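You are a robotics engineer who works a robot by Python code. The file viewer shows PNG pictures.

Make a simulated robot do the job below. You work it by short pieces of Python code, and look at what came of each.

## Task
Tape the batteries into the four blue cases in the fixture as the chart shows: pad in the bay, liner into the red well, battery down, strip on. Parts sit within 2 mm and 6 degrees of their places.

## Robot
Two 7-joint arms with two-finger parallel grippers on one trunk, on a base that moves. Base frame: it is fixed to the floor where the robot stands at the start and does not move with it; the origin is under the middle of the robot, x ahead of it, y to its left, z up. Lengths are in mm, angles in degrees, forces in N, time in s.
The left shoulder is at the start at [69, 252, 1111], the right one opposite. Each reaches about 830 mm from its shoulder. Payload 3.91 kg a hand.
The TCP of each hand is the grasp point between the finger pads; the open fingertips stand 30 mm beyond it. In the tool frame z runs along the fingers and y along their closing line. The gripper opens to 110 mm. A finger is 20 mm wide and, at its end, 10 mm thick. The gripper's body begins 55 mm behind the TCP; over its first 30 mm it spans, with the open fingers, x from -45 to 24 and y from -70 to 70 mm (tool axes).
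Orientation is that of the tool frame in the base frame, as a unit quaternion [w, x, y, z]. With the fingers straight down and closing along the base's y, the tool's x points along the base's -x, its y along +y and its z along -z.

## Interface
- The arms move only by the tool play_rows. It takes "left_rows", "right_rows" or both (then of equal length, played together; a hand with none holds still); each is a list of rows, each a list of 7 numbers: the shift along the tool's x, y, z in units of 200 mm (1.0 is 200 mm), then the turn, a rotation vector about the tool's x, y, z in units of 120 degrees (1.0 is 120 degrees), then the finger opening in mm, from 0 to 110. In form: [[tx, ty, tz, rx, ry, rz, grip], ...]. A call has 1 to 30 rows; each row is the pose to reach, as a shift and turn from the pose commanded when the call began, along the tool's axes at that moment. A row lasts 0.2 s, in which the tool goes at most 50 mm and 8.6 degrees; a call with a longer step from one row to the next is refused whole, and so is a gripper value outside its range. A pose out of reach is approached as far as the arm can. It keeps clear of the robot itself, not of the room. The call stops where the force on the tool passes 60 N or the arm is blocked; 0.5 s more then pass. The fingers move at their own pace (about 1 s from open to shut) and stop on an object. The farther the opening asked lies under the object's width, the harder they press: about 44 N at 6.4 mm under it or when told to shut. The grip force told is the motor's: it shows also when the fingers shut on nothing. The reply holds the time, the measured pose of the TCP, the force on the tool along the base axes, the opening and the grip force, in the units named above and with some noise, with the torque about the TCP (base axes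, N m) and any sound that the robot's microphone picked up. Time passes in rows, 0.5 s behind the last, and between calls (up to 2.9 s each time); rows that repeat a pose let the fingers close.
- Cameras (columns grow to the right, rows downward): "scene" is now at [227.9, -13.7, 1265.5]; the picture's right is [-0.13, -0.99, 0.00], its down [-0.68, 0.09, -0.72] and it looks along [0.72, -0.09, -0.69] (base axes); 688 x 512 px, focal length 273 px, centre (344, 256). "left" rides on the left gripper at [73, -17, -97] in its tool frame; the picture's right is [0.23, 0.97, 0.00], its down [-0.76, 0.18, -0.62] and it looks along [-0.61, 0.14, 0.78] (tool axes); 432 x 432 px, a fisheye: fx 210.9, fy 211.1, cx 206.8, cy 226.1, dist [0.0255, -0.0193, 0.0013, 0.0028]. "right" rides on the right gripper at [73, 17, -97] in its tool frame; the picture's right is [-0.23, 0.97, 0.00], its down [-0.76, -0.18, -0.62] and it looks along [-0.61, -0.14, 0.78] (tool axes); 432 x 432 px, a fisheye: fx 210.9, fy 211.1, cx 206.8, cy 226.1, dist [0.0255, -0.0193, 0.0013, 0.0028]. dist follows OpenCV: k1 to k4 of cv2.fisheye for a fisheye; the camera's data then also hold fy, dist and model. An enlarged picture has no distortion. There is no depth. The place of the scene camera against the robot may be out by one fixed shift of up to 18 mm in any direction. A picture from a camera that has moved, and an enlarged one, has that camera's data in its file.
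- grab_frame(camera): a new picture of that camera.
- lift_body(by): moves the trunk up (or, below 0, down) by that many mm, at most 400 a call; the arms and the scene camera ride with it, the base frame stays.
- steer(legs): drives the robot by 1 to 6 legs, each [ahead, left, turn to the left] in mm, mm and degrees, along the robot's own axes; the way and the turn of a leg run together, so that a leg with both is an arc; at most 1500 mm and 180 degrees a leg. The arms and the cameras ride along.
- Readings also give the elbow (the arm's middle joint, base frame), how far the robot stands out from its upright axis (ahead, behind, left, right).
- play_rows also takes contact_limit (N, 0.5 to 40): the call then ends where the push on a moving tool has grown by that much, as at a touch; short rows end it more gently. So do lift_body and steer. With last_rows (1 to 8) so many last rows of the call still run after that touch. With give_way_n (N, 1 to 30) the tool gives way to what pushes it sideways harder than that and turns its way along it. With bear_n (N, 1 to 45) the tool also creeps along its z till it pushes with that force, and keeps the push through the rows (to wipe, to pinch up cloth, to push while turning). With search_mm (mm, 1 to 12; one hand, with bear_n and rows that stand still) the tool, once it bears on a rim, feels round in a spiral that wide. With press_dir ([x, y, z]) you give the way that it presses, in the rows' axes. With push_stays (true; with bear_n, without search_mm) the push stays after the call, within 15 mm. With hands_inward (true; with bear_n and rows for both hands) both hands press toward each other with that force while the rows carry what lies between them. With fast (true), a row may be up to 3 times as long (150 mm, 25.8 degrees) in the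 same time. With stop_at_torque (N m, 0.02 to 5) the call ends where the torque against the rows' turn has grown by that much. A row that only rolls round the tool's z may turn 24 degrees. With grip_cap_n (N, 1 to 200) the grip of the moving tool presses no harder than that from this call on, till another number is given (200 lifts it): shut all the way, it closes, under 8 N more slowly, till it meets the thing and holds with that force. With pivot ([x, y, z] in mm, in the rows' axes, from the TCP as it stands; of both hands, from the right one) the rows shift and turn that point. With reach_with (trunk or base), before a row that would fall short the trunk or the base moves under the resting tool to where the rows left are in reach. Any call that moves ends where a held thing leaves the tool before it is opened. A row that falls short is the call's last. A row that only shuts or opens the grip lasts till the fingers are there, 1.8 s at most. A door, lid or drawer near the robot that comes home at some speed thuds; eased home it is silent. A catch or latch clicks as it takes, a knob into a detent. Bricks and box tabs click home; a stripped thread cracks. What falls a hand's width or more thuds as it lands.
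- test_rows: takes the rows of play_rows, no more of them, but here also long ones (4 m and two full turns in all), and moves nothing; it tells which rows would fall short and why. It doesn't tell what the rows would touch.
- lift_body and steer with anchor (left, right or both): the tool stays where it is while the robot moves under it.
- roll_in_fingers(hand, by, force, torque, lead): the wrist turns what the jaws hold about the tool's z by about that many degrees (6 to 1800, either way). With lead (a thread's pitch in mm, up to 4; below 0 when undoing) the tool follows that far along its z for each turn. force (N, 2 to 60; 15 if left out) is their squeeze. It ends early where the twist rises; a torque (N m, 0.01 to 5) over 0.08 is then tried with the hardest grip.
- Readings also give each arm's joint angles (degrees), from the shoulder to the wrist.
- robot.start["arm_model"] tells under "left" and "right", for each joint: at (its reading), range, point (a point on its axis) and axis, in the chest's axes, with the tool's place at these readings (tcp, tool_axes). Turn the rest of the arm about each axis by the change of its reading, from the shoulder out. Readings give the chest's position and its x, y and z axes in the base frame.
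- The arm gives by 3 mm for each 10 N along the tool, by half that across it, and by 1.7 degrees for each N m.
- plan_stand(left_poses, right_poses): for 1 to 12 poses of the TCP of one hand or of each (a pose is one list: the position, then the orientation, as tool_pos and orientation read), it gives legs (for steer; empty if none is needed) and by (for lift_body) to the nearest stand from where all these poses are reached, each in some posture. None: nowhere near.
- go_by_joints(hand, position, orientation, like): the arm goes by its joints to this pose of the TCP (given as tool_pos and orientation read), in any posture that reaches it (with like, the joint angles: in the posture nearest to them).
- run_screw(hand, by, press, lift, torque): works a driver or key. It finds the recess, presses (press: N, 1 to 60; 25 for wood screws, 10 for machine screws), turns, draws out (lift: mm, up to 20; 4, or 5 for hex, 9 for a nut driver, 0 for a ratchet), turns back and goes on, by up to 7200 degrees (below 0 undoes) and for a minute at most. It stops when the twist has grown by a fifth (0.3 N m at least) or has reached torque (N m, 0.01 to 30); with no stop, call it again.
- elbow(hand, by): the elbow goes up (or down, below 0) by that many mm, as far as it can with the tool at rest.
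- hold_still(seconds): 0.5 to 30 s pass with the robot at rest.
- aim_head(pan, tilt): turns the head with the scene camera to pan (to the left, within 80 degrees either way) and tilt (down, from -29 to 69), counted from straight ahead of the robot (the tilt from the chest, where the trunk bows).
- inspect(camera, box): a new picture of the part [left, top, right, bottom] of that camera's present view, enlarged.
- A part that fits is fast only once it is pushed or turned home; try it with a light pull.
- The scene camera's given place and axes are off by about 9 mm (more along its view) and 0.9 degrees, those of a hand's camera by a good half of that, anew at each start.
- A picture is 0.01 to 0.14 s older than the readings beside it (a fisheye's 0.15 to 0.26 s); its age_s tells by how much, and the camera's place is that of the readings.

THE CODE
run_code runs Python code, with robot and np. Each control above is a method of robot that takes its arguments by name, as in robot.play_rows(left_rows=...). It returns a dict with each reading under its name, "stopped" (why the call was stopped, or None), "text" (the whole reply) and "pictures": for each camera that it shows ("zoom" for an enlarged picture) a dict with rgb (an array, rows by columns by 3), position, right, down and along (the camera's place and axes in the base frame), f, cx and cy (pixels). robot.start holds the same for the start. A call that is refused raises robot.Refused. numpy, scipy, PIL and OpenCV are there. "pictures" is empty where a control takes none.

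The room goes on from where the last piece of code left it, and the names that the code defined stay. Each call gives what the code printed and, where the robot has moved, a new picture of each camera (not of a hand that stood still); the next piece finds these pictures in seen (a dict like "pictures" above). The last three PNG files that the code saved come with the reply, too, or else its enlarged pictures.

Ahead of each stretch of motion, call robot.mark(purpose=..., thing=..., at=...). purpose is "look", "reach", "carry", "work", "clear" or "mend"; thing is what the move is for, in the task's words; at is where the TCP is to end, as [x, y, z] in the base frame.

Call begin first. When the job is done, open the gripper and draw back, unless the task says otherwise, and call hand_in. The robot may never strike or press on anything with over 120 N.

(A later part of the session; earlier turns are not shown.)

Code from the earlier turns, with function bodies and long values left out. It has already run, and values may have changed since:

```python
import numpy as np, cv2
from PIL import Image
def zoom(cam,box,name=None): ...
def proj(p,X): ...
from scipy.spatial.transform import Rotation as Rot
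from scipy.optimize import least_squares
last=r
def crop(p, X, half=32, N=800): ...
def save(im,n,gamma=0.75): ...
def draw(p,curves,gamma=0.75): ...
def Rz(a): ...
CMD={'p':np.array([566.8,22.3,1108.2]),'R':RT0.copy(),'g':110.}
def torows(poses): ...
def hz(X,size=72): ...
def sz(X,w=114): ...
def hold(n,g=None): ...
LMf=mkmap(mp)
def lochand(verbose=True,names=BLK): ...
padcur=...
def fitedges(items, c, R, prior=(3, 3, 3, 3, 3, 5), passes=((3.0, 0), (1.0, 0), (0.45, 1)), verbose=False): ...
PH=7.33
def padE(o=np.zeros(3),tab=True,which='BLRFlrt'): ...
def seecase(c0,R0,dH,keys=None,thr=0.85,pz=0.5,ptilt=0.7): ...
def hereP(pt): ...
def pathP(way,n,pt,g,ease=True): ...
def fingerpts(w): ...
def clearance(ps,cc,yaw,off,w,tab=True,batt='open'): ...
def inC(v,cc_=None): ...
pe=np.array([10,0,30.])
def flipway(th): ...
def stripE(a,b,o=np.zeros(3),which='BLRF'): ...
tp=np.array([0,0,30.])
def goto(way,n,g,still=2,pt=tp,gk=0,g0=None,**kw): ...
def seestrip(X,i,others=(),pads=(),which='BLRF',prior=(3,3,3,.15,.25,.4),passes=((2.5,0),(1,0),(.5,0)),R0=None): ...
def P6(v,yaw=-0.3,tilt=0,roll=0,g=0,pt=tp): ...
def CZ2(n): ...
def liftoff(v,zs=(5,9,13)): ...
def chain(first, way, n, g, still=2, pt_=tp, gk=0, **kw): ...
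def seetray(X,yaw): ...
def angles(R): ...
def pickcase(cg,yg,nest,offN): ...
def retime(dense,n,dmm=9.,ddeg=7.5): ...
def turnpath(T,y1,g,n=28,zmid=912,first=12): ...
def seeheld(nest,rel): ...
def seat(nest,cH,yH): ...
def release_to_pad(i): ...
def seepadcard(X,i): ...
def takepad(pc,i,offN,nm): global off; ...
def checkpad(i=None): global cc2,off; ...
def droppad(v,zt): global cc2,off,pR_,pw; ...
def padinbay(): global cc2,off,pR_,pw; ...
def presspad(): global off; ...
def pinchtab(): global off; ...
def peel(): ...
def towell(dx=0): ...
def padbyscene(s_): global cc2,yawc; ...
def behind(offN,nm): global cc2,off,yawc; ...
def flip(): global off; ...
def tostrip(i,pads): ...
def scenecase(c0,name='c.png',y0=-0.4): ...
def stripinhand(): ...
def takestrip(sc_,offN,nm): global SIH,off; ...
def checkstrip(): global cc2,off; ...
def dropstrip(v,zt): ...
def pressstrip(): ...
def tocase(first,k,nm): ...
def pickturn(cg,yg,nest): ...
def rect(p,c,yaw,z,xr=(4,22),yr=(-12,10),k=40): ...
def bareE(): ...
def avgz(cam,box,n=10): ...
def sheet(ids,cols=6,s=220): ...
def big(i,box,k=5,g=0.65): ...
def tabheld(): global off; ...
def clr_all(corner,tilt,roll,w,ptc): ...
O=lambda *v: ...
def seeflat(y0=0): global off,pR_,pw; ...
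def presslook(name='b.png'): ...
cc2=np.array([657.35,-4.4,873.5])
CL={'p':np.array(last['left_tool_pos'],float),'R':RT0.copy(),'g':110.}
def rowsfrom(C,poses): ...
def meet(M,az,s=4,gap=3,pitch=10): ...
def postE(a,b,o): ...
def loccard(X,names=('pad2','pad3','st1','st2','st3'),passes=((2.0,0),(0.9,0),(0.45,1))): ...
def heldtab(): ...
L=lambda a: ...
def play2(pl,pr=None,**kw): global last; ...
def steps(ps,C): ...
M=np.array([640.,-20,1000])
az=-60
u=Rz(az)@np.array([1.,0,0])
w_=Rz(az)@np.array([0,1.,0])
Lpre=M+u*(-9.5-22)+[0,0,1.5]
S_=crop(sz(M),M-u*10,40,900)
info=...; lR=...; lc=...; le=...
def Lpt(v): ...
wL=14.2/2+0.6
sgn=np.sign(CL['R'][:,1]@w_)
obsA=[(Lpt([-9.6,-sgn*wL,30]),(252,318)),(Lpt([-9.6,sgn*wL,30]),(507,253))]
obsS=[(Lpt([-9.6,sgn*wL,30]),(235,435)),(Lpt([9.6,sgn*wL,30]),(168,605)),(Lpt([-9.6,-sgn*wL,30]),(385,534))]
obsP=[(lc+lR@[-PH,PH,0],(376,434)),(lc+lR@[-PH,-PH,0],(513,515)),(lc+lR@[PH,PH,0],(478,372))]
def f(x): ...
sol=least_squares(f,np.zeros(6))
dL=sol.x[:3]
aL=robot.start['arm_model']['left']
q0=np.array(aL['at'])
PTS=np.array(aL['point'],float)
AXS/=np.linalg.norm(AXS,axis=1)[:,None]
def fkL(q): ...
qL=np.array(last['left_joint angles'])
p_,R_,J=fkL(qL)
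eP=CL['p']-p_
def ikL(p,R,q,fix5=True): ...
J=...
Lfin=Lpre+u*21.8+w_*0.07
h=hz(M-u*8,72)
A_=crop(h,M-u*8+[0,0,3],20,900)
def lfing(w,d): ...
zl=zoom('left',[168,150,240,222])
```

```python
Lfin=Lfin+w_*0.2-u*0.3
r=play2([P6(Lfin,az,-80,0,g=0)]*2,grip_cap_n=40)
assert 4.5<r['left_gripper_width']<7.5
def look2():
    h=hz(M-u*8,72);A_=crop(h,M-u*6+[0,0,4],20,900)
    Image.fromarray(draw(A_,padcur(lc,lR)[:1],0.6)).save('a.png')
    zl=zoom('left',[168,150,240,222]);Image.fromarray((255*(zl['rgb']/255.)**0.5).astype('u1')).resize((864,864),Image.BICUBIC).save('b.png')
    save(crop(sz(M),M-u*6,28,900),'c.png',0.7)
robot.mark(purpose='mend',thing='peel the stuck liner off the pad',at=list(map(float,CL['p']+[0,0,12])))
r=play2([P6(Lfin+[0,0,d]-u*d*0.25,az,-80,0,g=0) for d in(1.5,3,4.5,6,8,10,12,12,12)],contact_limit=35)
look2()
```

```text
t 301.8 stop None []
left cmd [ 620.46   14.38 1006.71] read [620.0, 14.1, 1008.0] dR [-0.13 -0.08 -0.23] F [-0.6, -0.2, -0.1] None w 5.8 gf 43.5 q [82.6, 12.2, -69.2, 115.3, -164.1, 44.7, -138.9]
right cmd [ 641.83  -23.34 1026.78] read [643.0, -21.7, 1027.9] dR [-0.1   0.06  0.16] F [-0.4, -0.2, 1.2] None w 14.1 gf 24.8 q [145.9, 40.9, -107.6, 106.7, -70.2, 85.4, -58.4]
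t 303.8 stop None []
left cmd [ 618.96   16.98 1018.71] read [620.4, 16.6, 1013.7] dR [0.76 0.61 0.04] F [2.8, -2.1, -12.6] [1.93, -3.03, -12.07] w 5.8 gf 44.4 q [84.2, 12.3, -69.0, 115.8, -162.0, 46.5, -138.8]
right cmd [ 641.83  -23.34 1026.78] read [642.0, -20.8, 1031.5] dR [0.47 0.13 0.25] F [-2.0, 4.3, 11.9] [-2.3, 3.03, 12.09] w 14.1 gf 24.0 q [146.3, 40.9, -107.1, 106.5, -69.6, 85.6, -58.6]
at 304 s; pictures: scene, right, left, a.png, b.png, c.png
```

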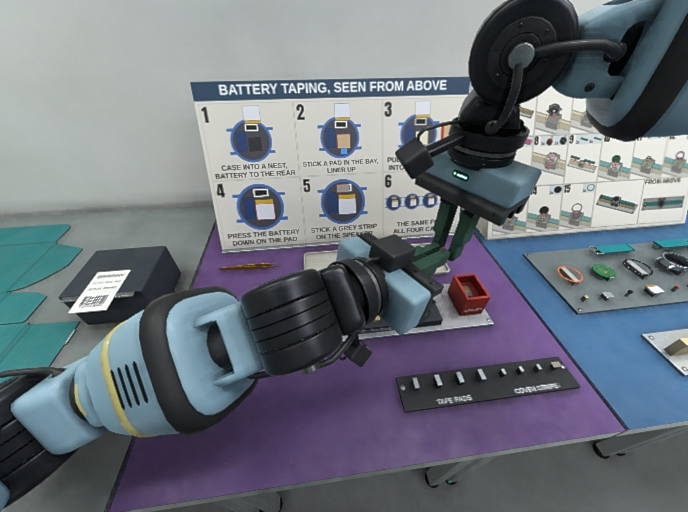

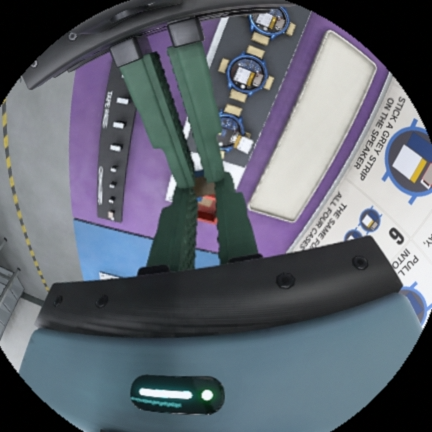

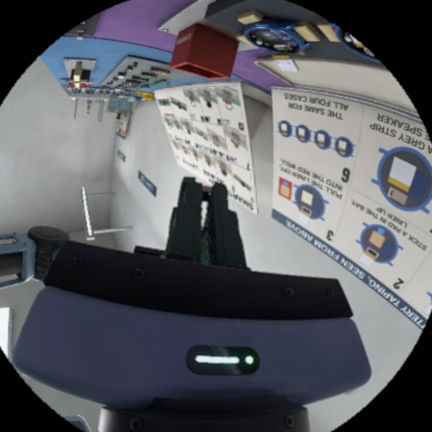

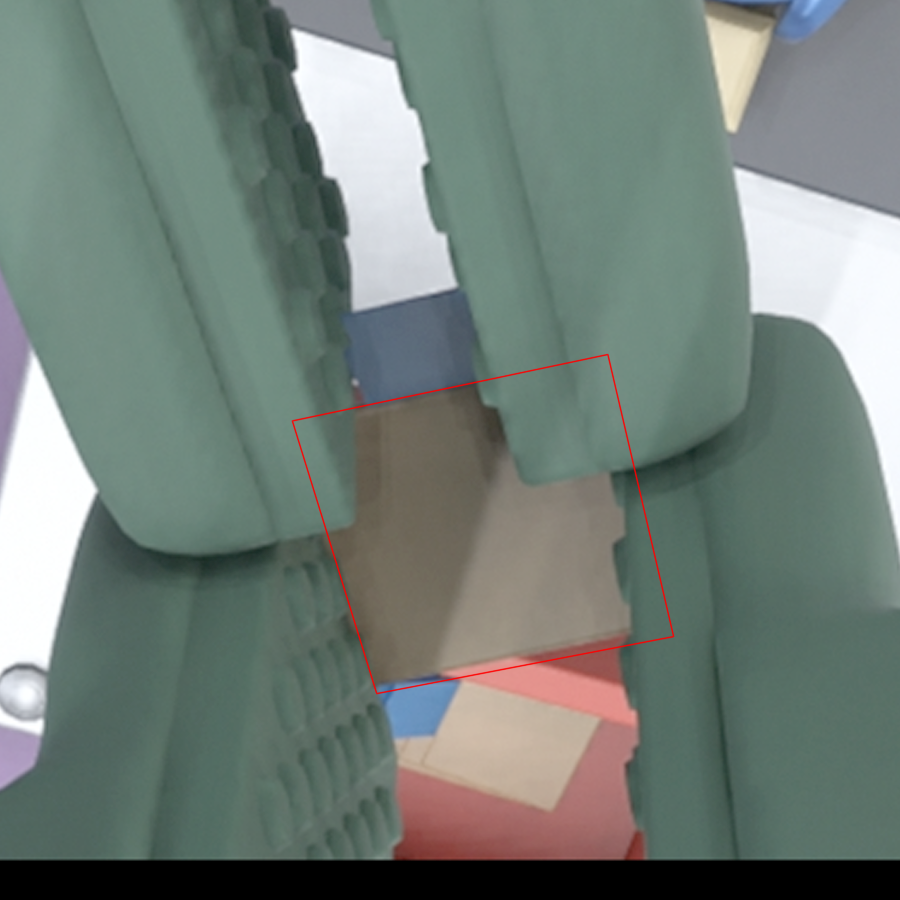

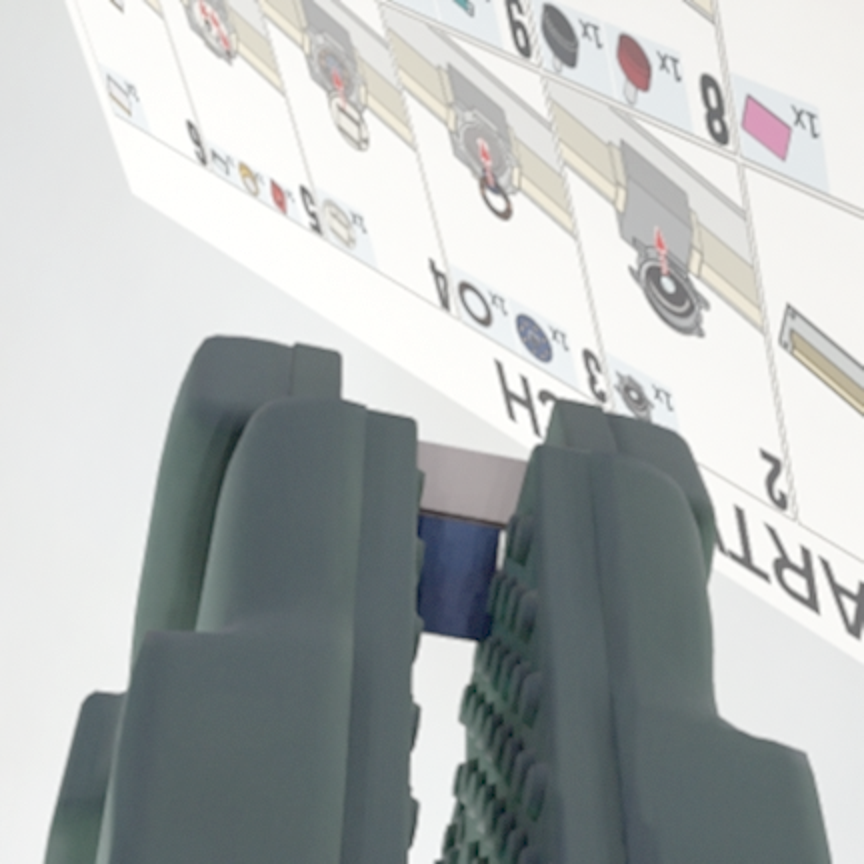

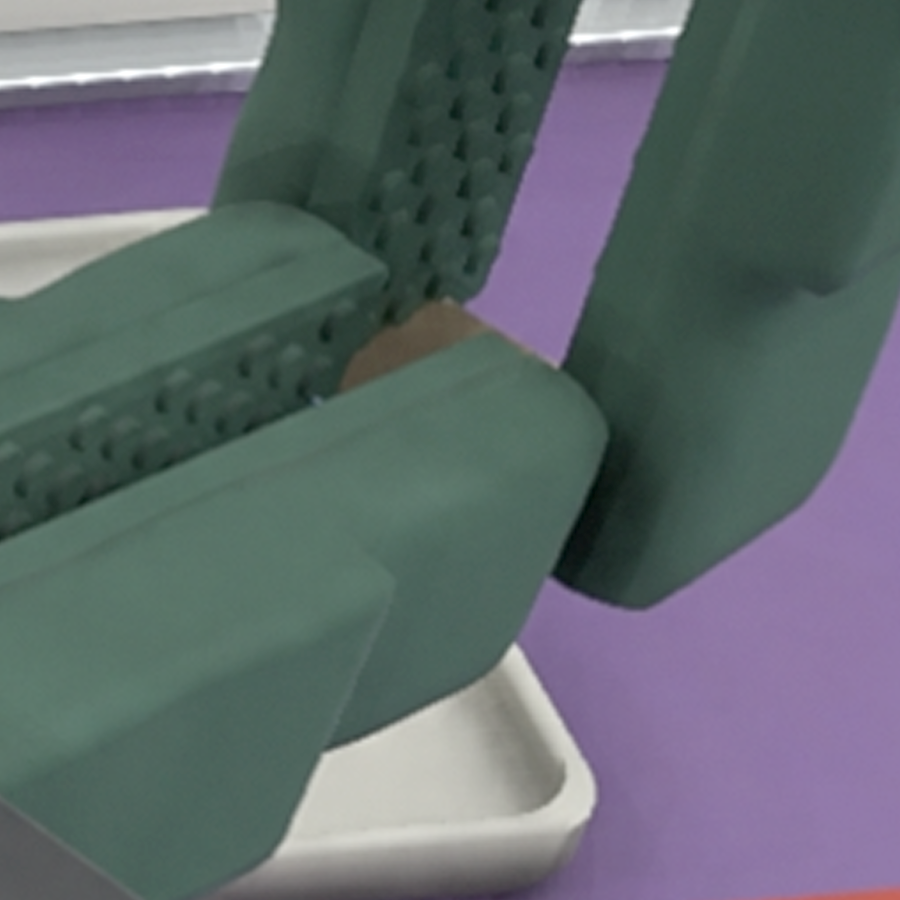

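```python
r=play2([P6(Lfin+[0,0,d]-u*d*0.25,az,-80,0,g=0) for d in(14,16,18,20,20,20)],contact_limit=25)
look2()
```

```text
t 305.2 stop None []
left cmd [ 617.96   18.71 1026.71] read [620.8, 16.6, 1019.8] dR [1.11 0.88 0.  ] F [4.5, -5.7, -16.4] [4.42, -5.35, -16.42] w 5.8 gf 43.5 q [85.1, 12.1, -68.7, 116.2, -161.1, 47.6, -138.6]
right cmd [ 641.83  -23.34 1026.78] read [641.3, -19.6, 1035.2] dR [0.73 0.11 0.25] F [-4.5, 6.0, 16.7] [-4.15, 5.65, 16.09] w 14.1 gf 25.0 q [146.4, 41.0, -106.9, 106.4, -69.2, 85.6, -58.7]
at 305 s; pictures: scene, left, a.png, b.png, c.png
```

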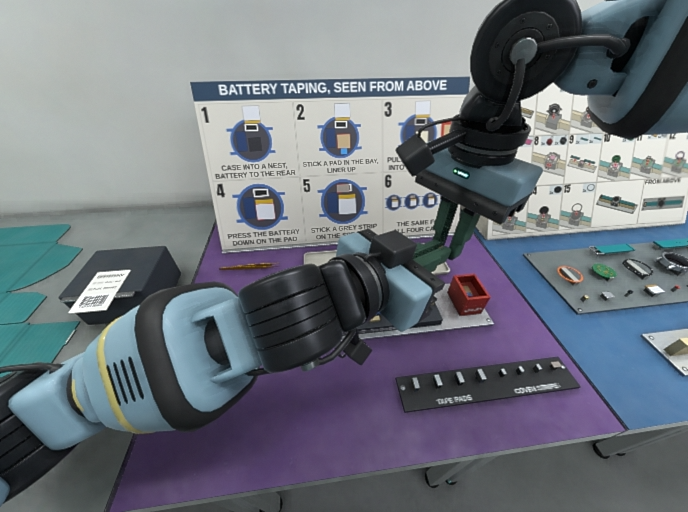

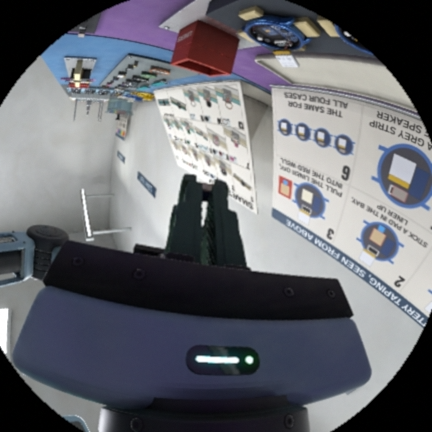

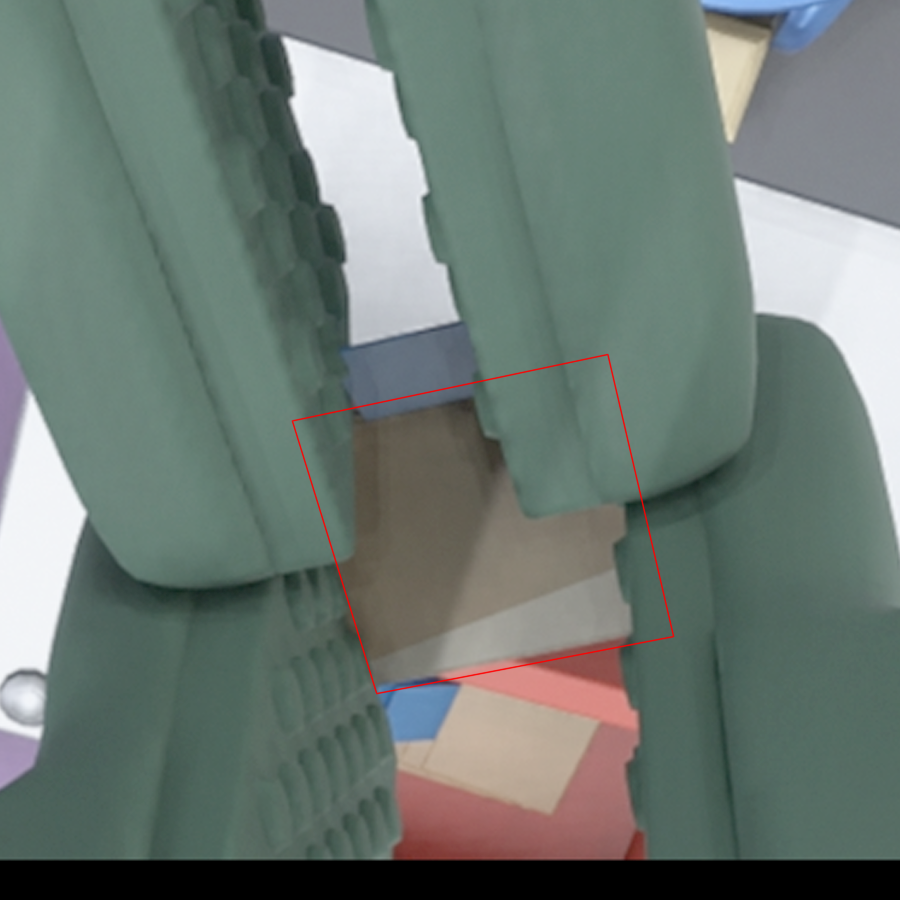

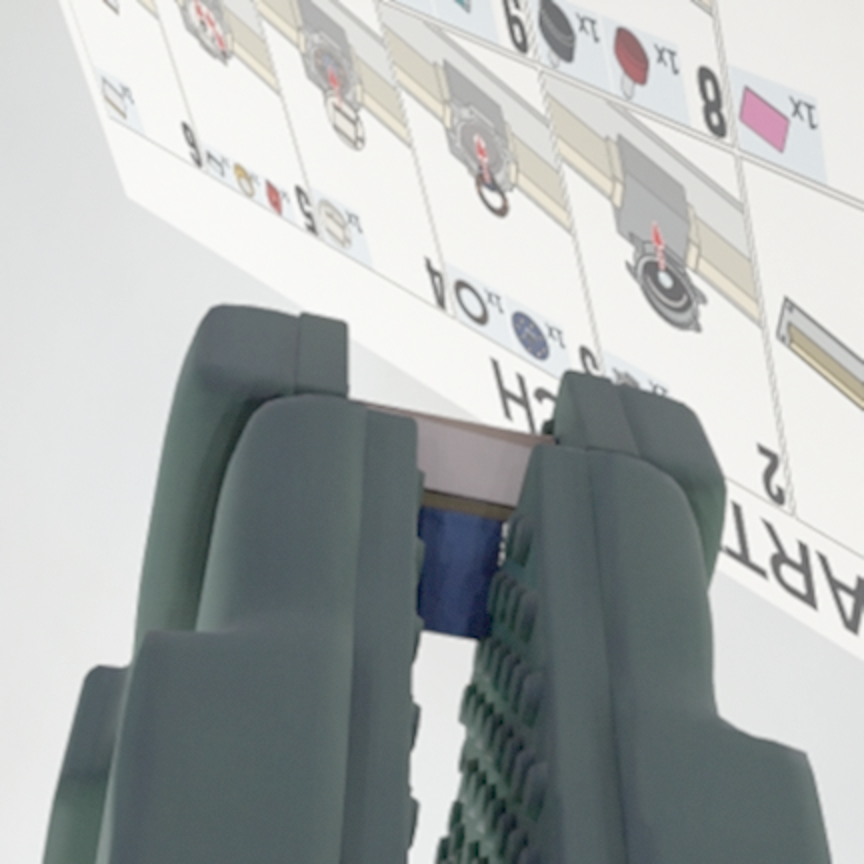

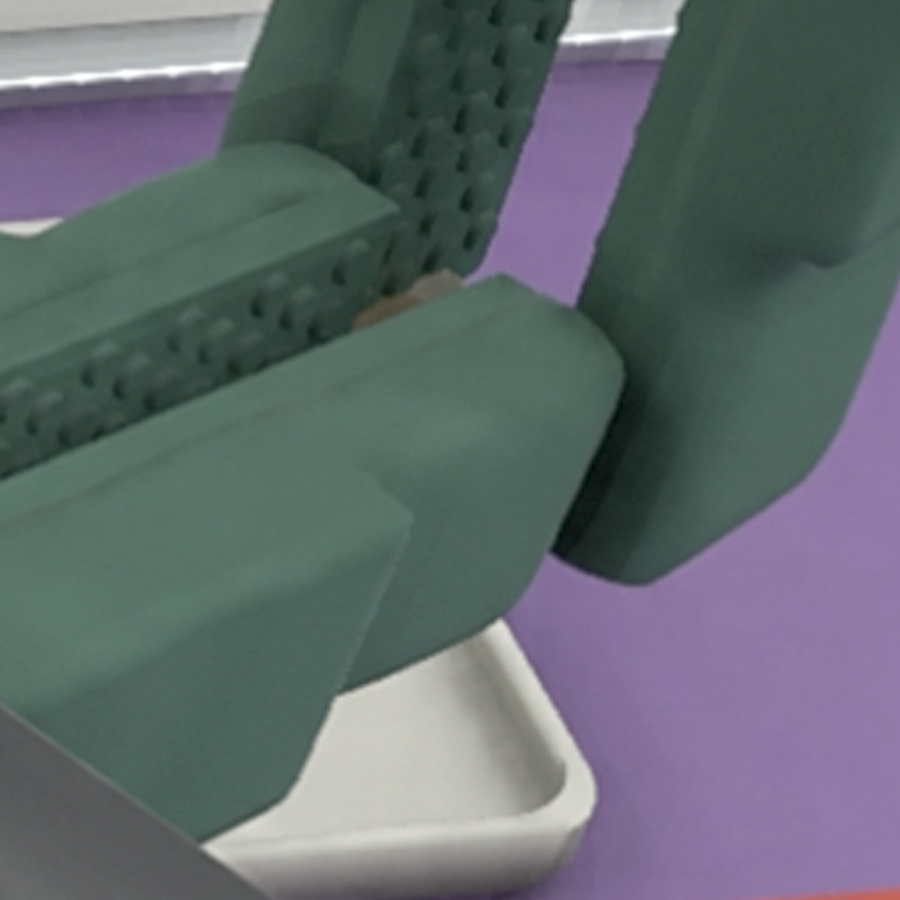

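```python
robot.mark(purpose='mend',thing='draw the stuck liner off the pad',at=list(map(float,CL['p']-u*16)))
r=play2([P6(Lfin+[0,0,20]-u*d,az,-80,0,g=0) for d in(7.5,10,12.5,15,17.5,20,20,20)],contact_limit=30)
look2()
```

```text
t 307.0 stop None []
left cmd [ 610.46   31.7  1026.71] read [614.0, 26.5, 1023.6] dR [0.32 0.31 0.11] F [8.4, -13.0, -9.6] [9.63, -14.05, -10.58] w 5.8 gf 43.8 q [84.4, 13.8, -68.3, 118.9, -161.7, 48.0, -138.2]
right cmd [ 641.83  -23.34 1026.78] read [639.4, -19.0, 1032.3] dR [1.04 0.19 0.25] F [-9.2, 13.9, 9.4] [-9.52, 14.23, 10.57] w 13.9 gf 25.3 q [146.1, 40.9, -106.9, 106.8, -69.2, 85.2, -58.2]
at 307 s; pictures: scene, left, a.png, b.png, c.png
```

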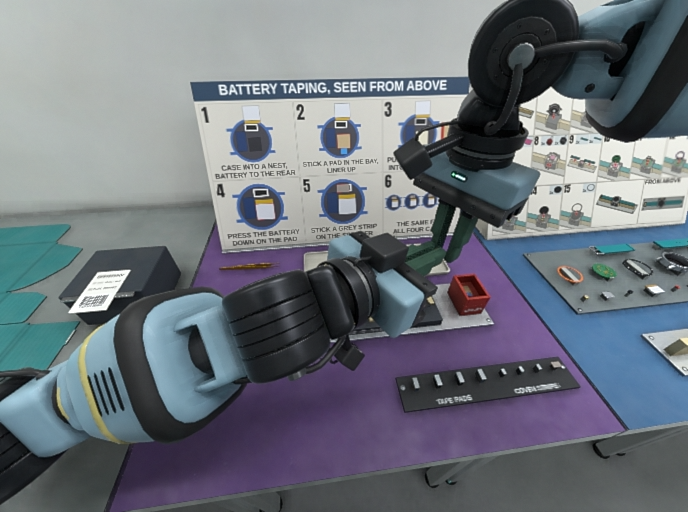

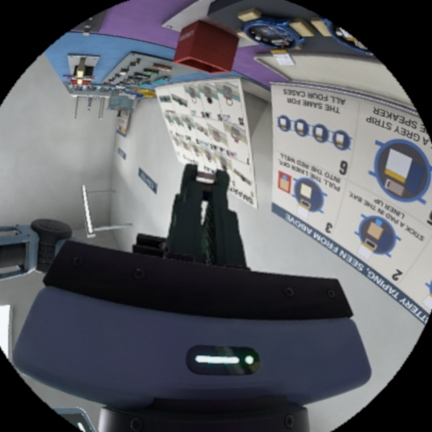

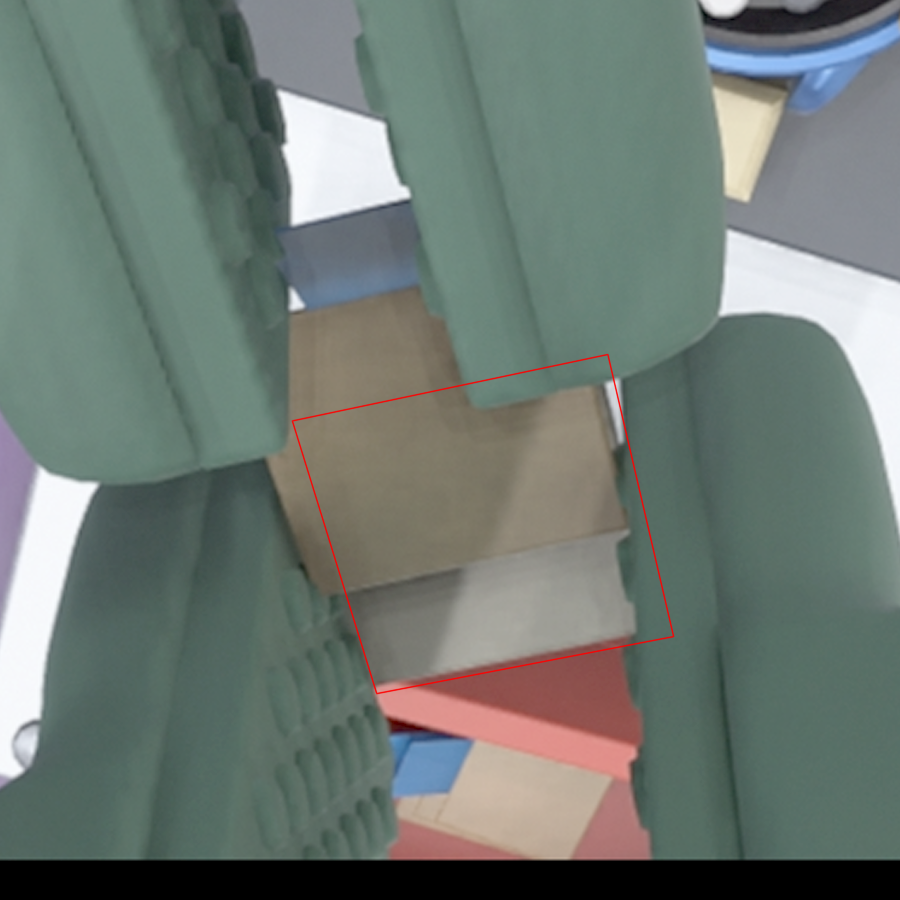

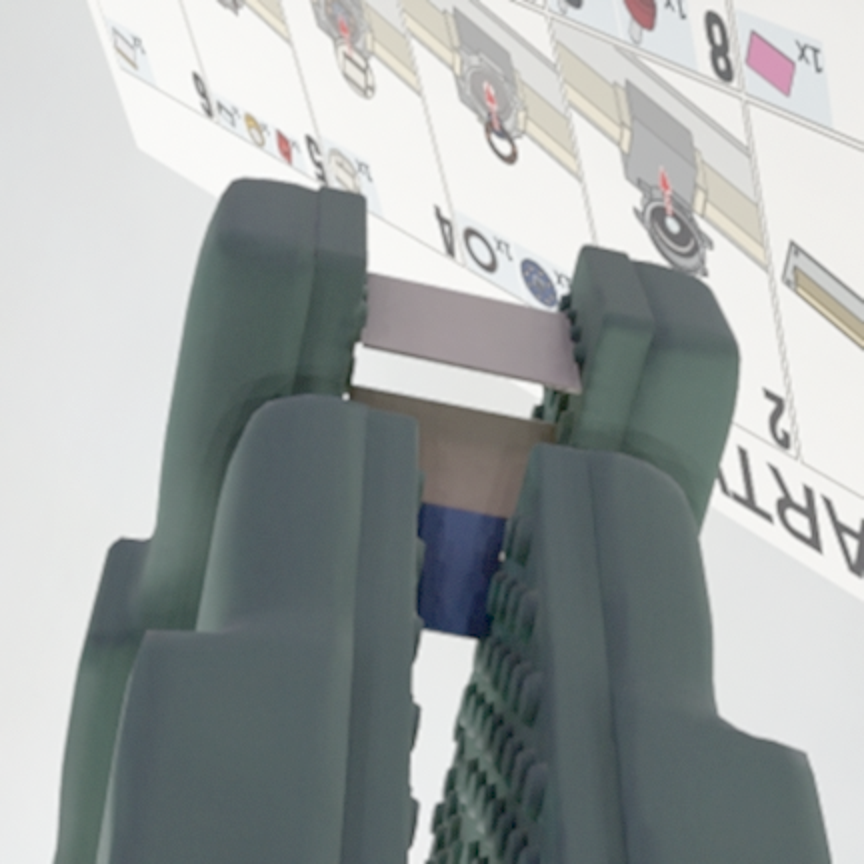

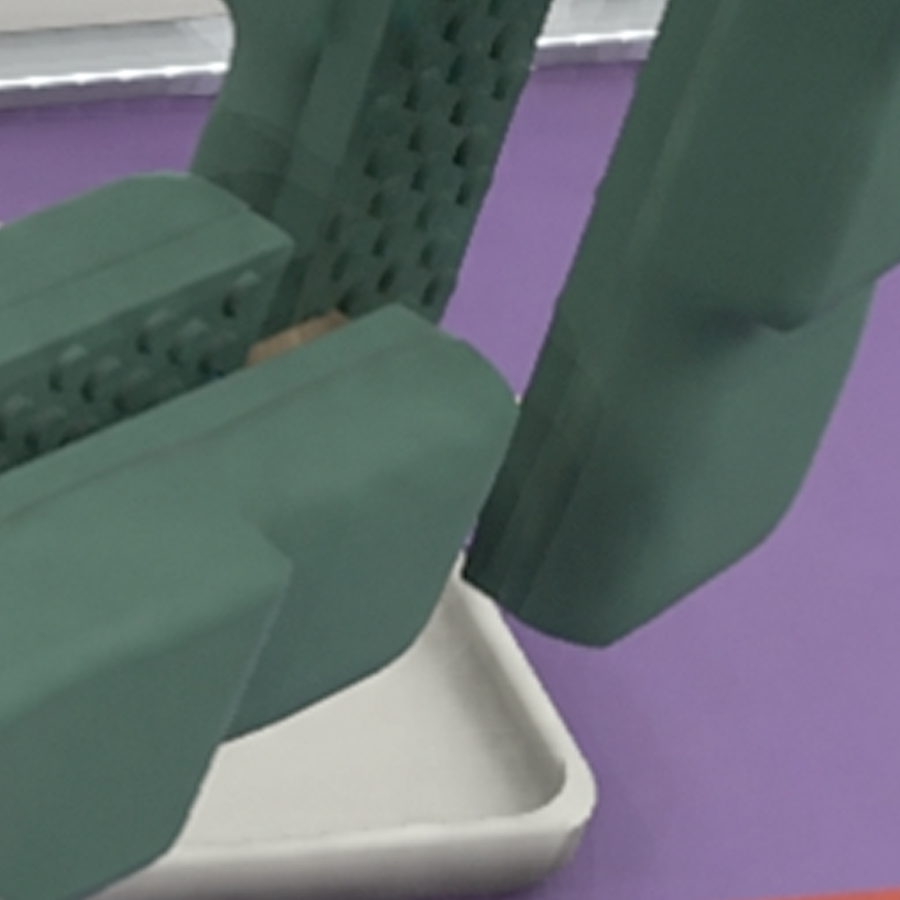

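```python
r=play2([P6(Lfin+[0,0,z]-u*d,az,-80,0,g=0) for d,z in((22.5,19),(25,18),(27.5,17.5),(30,17.5),(34,18),(40,19),(46,20),(46,20),(46,20))],contact_limit=30)
look2()
hp=hz(M,72);lum=lambda E:[(*e[:3],'lum','lum') for e in E]
save(crop(hp,M,14,900),'c.png',0.6)
```

```text
t 309.1 stop None []
left cmd [ 597.46   54.22 1026.71] read [597.8, 53.1, 1027.2] dR [-0.35 -0.14 -0.22] F [-0.2, 0.2, 0.2] [0.07, -0.07, 0.04] w 5.8 gf 44.1 q [83.0, 18.3, -67.4, 125.2, -161.8, 48.9, -137.6]
right cmd [ 641.83  -23.34 1026.78] read [641.6, -24.2, 1025.6] dR [-0.21 -0.14 -0.1 ] F [0.6, 0.4, 0.2] [0.41, 0.08, 0.06] w 13.5 gf 23.3 q [146.0, 41.0, -107.6, 106.8, -70.4, 85.3, -58.1]
at 309 s; pictures: scene, right, left, a.png, b.png, c.png
```

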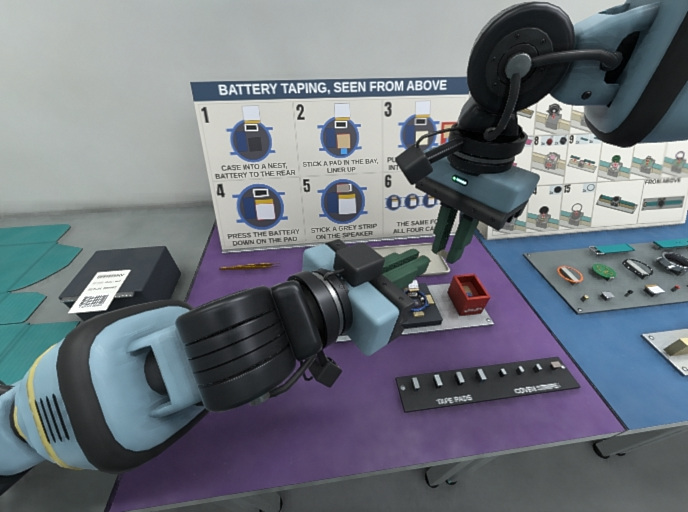

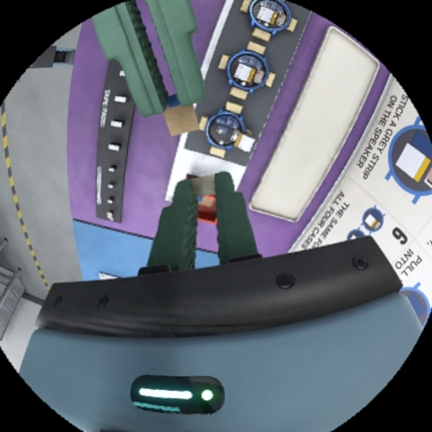

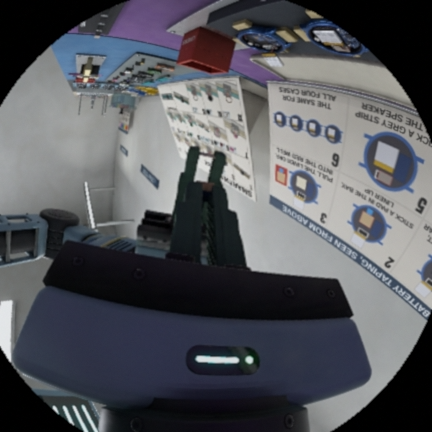

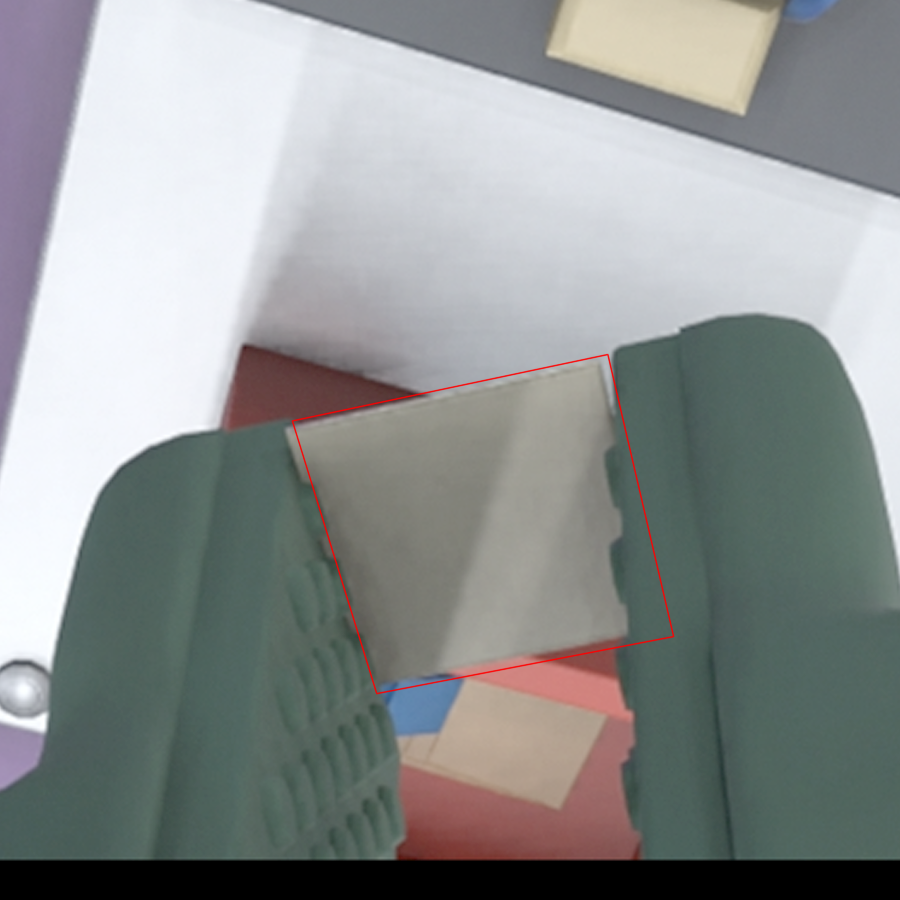

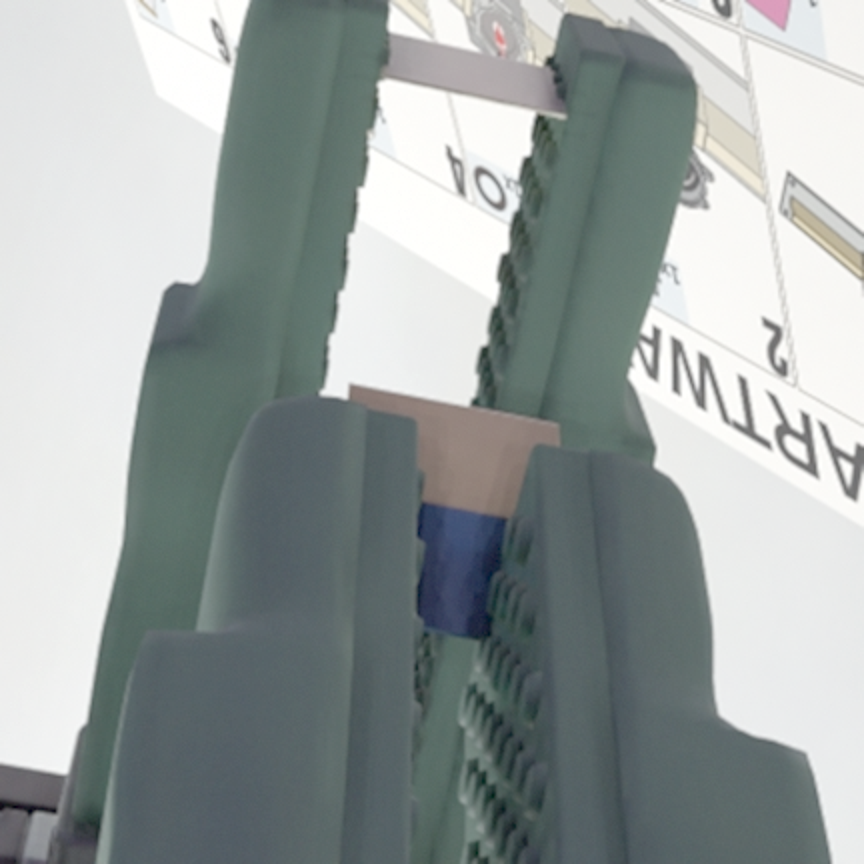

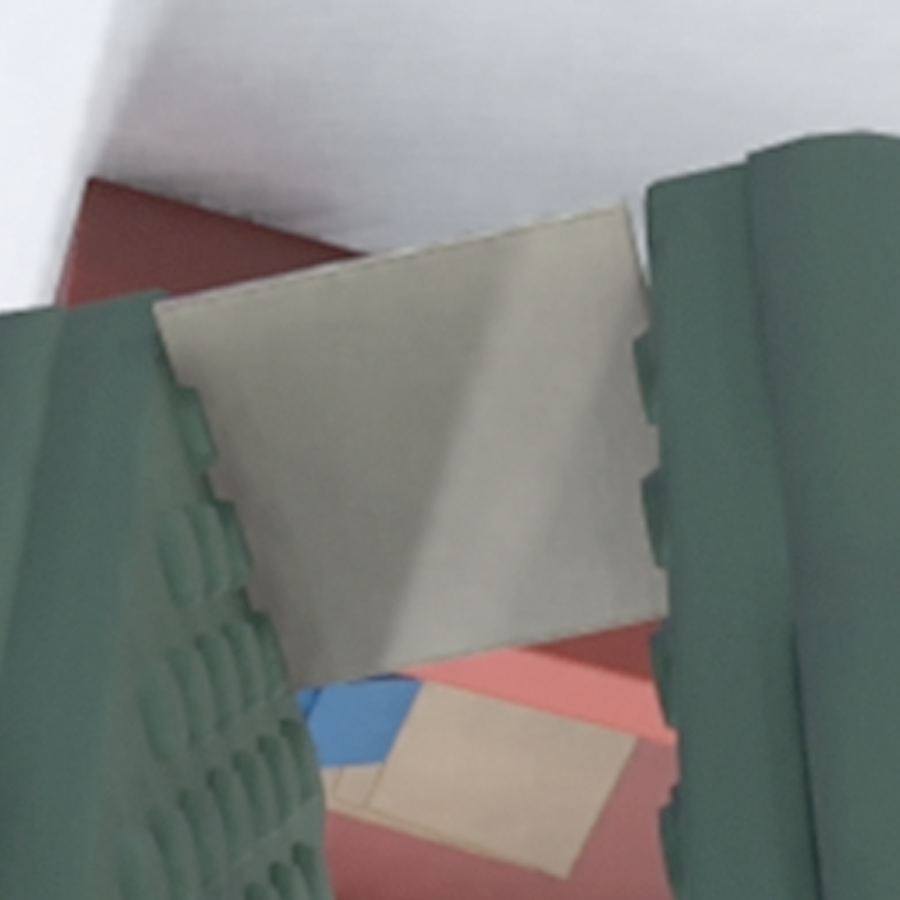

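```python
off=np.array([-1.7,1.5,0.4]);yawc=-1.8
T=inC([-3.9+3.8,-3.9,14]);t0=np.array(hereP(tp)[:3])
l0=CL['p']+CL['R']@tp
N=15
psL=pathP([[*l0,az,-80,0],[595,105,1032,-57,-69,0],[590,190,1045,-50,-52,0]],N-3,tp,0);psL+=[psL[-1]]*5
psR=hold(2)+pathP([[*t0,az,0,0],[652,-16,950,-24,0,0],[T[0],T[1],904,yawc-1,0,0],[*T,yawc,0,0]],N-2,tp,0);psR+=[psR[-1]]*2
print(steps(psL,CL),steps(psR,CMD))
def handspheres(p,R,side):
    cy=17 if side=='R' else -17
    S=[([0,0,20],16),([0,0,-10],24),([0,0,-40],28),([73,cy,-97],32),([40,cy/2,-125],22),([0,0,-150],48),([0,0,-195],55),([0,0,-250],55)]+[([-10,y,z],42) for y in(-48,0,48) for z in(-80,-110)]
    return [(p+R@np.array(c,float),r_) for c,r_ in S]
def gapLR(a,b):
    A=handspheres(a[0],a[1],'L');B=handspheres(b[0],b[1],'R')
    return round(min(np.linalg.norm(x-y)-r1-r2 for x,r1 in A for y,r2 in B))
print([gapLR(a,b) for a,b in zip(psL,psR)])
print(robot.test_rows(left_rows=rowsfrom(CL,psL),right_rows=torows(psR))['text'])
qL=np.array(last['left_joint angles']);eP=CL['p']-fkL(qL)[0];q=qL
for P_ in psL[:12:2]:
    q,e,J=ikL(P_[0],P_[1],q,fix5=False);print(np.round(q),np.round(J[3]),end=' | ')
```

```text
(np.float64(17.6), np.float64(3.51)) (np.float64(12.4), np.float64(7.18))
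[38, 46, 45, 45, 46, 52, 63, 79, 96, 113, 118, 122, 123, 123, 123, 123, 123]
every row is in reach
[  84.   19.  -67.  126. -161.   50. -137.] [500. 504. 940.] | [  86.   23.  -66.  131. -156.   54. -137.] [502. 524. 953.] | [  89.   27.  -65.  135. -149.   60. -136.] [503. 548. 974.] | [  93.   31.  -62.  138. -140.   66. -135.] [ 504.  571. 1001.] | [  98.   35.  -60.  140. -130.   72. -134.] [ 503.  589. 1026.] | [ 101.   37.  -58.  140. -122.   77. -134.] [ 503.  599. 1045.] |
at 309 s; pictures: scene
```

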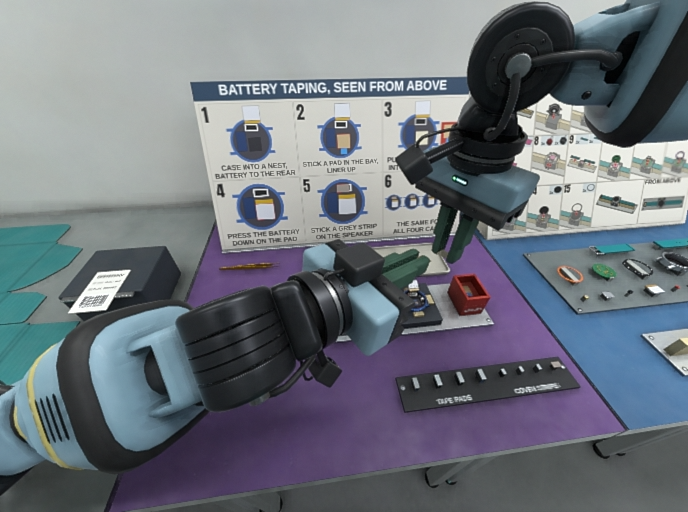

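```python
import inspect as _i
print(CMD,CL,off,cc2,yawc,tp,pe)
print(steps(psL,CL),steps(psR,CMD))
for a,b in zip(psL,psR): print(np.round(a[0],1),a[2],np.round(b[0],1),np.round(angles(b[1]),1),b[2])
print({k:np.round(v,1) for k,v in LMf.items()})
```

```text
{'p': array([ 641.83,  -23.34, 1026.78]), 'R': array([[-0.5 ,  0.87,  0.  ],
       [ 0.87,  0.5 ,  0.  ],
       [ 0.  ,  0.  , -1.  ]]), 'g': 0.0} {'p': array([ 597.46,   54.22, 1026.71]), 'R': array([[-0.09,  0.87,  0.49],
       [ 0.15,  0.5 , -0.85],
       [-0.98,  0.  , -0.17]]), 'g': 0.0} [-1.7  1.5  0.4] [657.35  -4.4  873.5 ] -1.8 [ 0.  0. 30.] [10.  0. 30.]
(np.float64(17.6), np.float64(3.51)) (np.float64(12.4), np.float64(7.18))
[ 595.4   60.9 1028. ] 0.0 [ 641.8  -23.3 1026.8] [-60.   0.   0.] 0.0
[ 592.3   71.1 1030.1] 0.0 [ 641.8  -23.3 1026.8] [-60.   0.   0.] 0.0
[ 588.6   84.  1032.8] 0.0 [ 642.8  -22.7 1023. ] [-56.4   0.    0. ] 0.0
[ 584.8   99.1 1036. ] 0.0 [ 644.2  -21.7 1017.2] [-51.2   0.    0. ] 0.0
[ 581.5  115.5 1039.7] 0.0 [ 646.   -20.5 1009.7] [-44.7   0.    0. ] 0.0
[ 579.3  132.5 1043.7] 0.0 [ 648.   -19.1 1000.6] [-37.7   0.    0. ] 0.0
[ 577.7  149.3 1047.8] 0.0 [650.1 -17.5 990.4] [-30.5   0.    0. ] 0.0
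[ 576.3  165.4 1051.9] 0.0 [652.1 -15.9 979.5] [-23.7   0.    0. ] 0.0
[ 575.4  179.9 1055.7] 0.0 [654.4 -14.  967.7] [-16.7   0.    0. ] 0.0
[ 574.9  192.3 1059.1] 0.0 [656.6 -11.9 955.7] [-10.1   0.    0. ] 0.0
[ 574.8  201.9 1061.7] 0.0 [658.2 -10.4 944.4] [-5.2  0.   0. ] 0.0
[ 574.8  208.1 1063.5] 0.0 [658.8  -9.8 934.6] [-2.9  0.   0. ] 0.0
[ 574.8  208.1 1063.5] 0.0 [658.8  -9.8 926.8] [-2.2  0.   0. ] 0.0
[ 574.8  208.1 1063.5] 0.0 [658.8  -9.8 920.9] [-1.9  0.   0. ] 0.0
[ 574.8  208.1 1063.5] 0.0 [658.8  -9.8 917.1] [-1.8  0.   0. ] 0.0
[ 574.8  208.1 1063.5] 0.0 [658.8  -9.8 917.1] [-1.8  0.   0. ] 0.0
[ 574.8  208.1 1063.5] 0.0 [658.8  -9.8 917.1] [-1.8  0.   0. ] 0.0
{'n1L': array([659.9, 243.4, 875.9]), 'n1R': array([659.5, 188.1, 875.9]), 'n1F': array([633.6, 215.9, 875.9]), 'n1B': array([685.8, 215.5, 875.9]), 'n1C': array([659.7, 215.7, 875.9]), 'pad1': array([529.2,  32.7, 867.9]), 'n2L': array([659.4, 169.8, 875.9]), 'n2R': array([659. , 114.4, 875.9]), 'n2F': array([633.1, 142.3, 875.9]), 'n2B': array([685.2, 141.9, 875.9]), 'n2C': array([659.2, 142.1, 875.9]), 'pad2': array([528.9,   0.8, 867.9]), 'n3L': array([658.8,  96.2, 875.9]), 'n3R': array([658.4,  40.8, 875.9]), 'n3F': array([632.5,  68.7, 875.9]), 'n3B': array([684.7,  68.3, 875.9]), 'n3C': array([658.6,  68.5, 875.9]), 'pad3': array([528.7, -31.1, 867.9]), 'n4L': array([658.3,  22.5, 875.9]), 'n4R': array([657.9, -32.8, 875.9]), 'n4F': array([632. ,  -4.9, 875.9]), 'n4B': array([684.1,  -5.3, 875.9]), 'n4C': array([658.1,  -5.1, 875.9]), 'pad4': array([528.4, -63. , 867.9]), 'st1': array([528.2, -95.8, 867.8]), 'st2': array([ 528. , -122.7,  867.8]), 'st3': array([ 527.8, -149.6,  867.8]), 'st4': array([ 527.6, -176.5,  867.8])}
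at 309 s; pictures: none, as the robot has not moved
```

```python
robot.mark(purpose='carry',thing='pad into the bay of the fourth case',at=list(map(float,psR[-1][0])))
r=play2(psL,psR)
dH=lochand();off=dH[:3].copy()
cc,Rc,h=seecase(cc2,Rz(yawc),dH,keys=['chip','solF','solR','spk2','ring','pcb2'],thr=0.8,pz=0.15,ptilt=0.3)
tip=np.array(hereP(tp)[:3]);print('tips in case',Rz(-yawc)@(tip+off-cc2))
pc=tip+off+Rz(yawc)@[-3.8,0,3.5]
Image.fromarray(draw(crop(h,cc2+[-2,-3,10],24,900),padcur(pc,Rz(yawc))[:1],0.6)).save('a.png')
save(crop(sz(cc2),cc2+[0,0,12],30,900),'b.png',0.7)
save(crop(h,cc2+[-2,-3,10],24,900),'c.png',0.6)
```

```text
t 312.6 stop None []
left cmd [ 574.8   208.11 1063.47] read [575.6, 208.8, 1063.6] dR [ 0.15 -0.01  0.05] F [-0.5, 0.1, 0.0] [-0.1, -0.15, 0.3] w 5.8 gf 43.6 q [102.1, 36.9, -57.4, 139.9, -120.0, 78.9, -133.8]
right cmd [658.83  -9.79 917.1 ] read [659.5, -8.6, 916.9] dR [-0.11  0.12 -0.26] F [0.6, -0.1, 0.7] [-0.1, -0.14, -0.19] w 13.5 gf 23.4 q [131.8, 38.3, -108.5, 104.9, -82.4, 77.7, -113.8]
hand off [-1.45  1.19  0.21  0.18  0.01 -0.21] ['n2R', 'n3R', 'n3F', 'n4L', 'n4F'] rms 0.26
case [657.37  -4.6  873.5 ] [ 0.    0.   -1.66] 0.0 {'solF': 0.97}
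tips in case [ 0.16 -4.2  13.81]
at 313 s; pictures: scene, right, left, a.png, b.png, c.png
```

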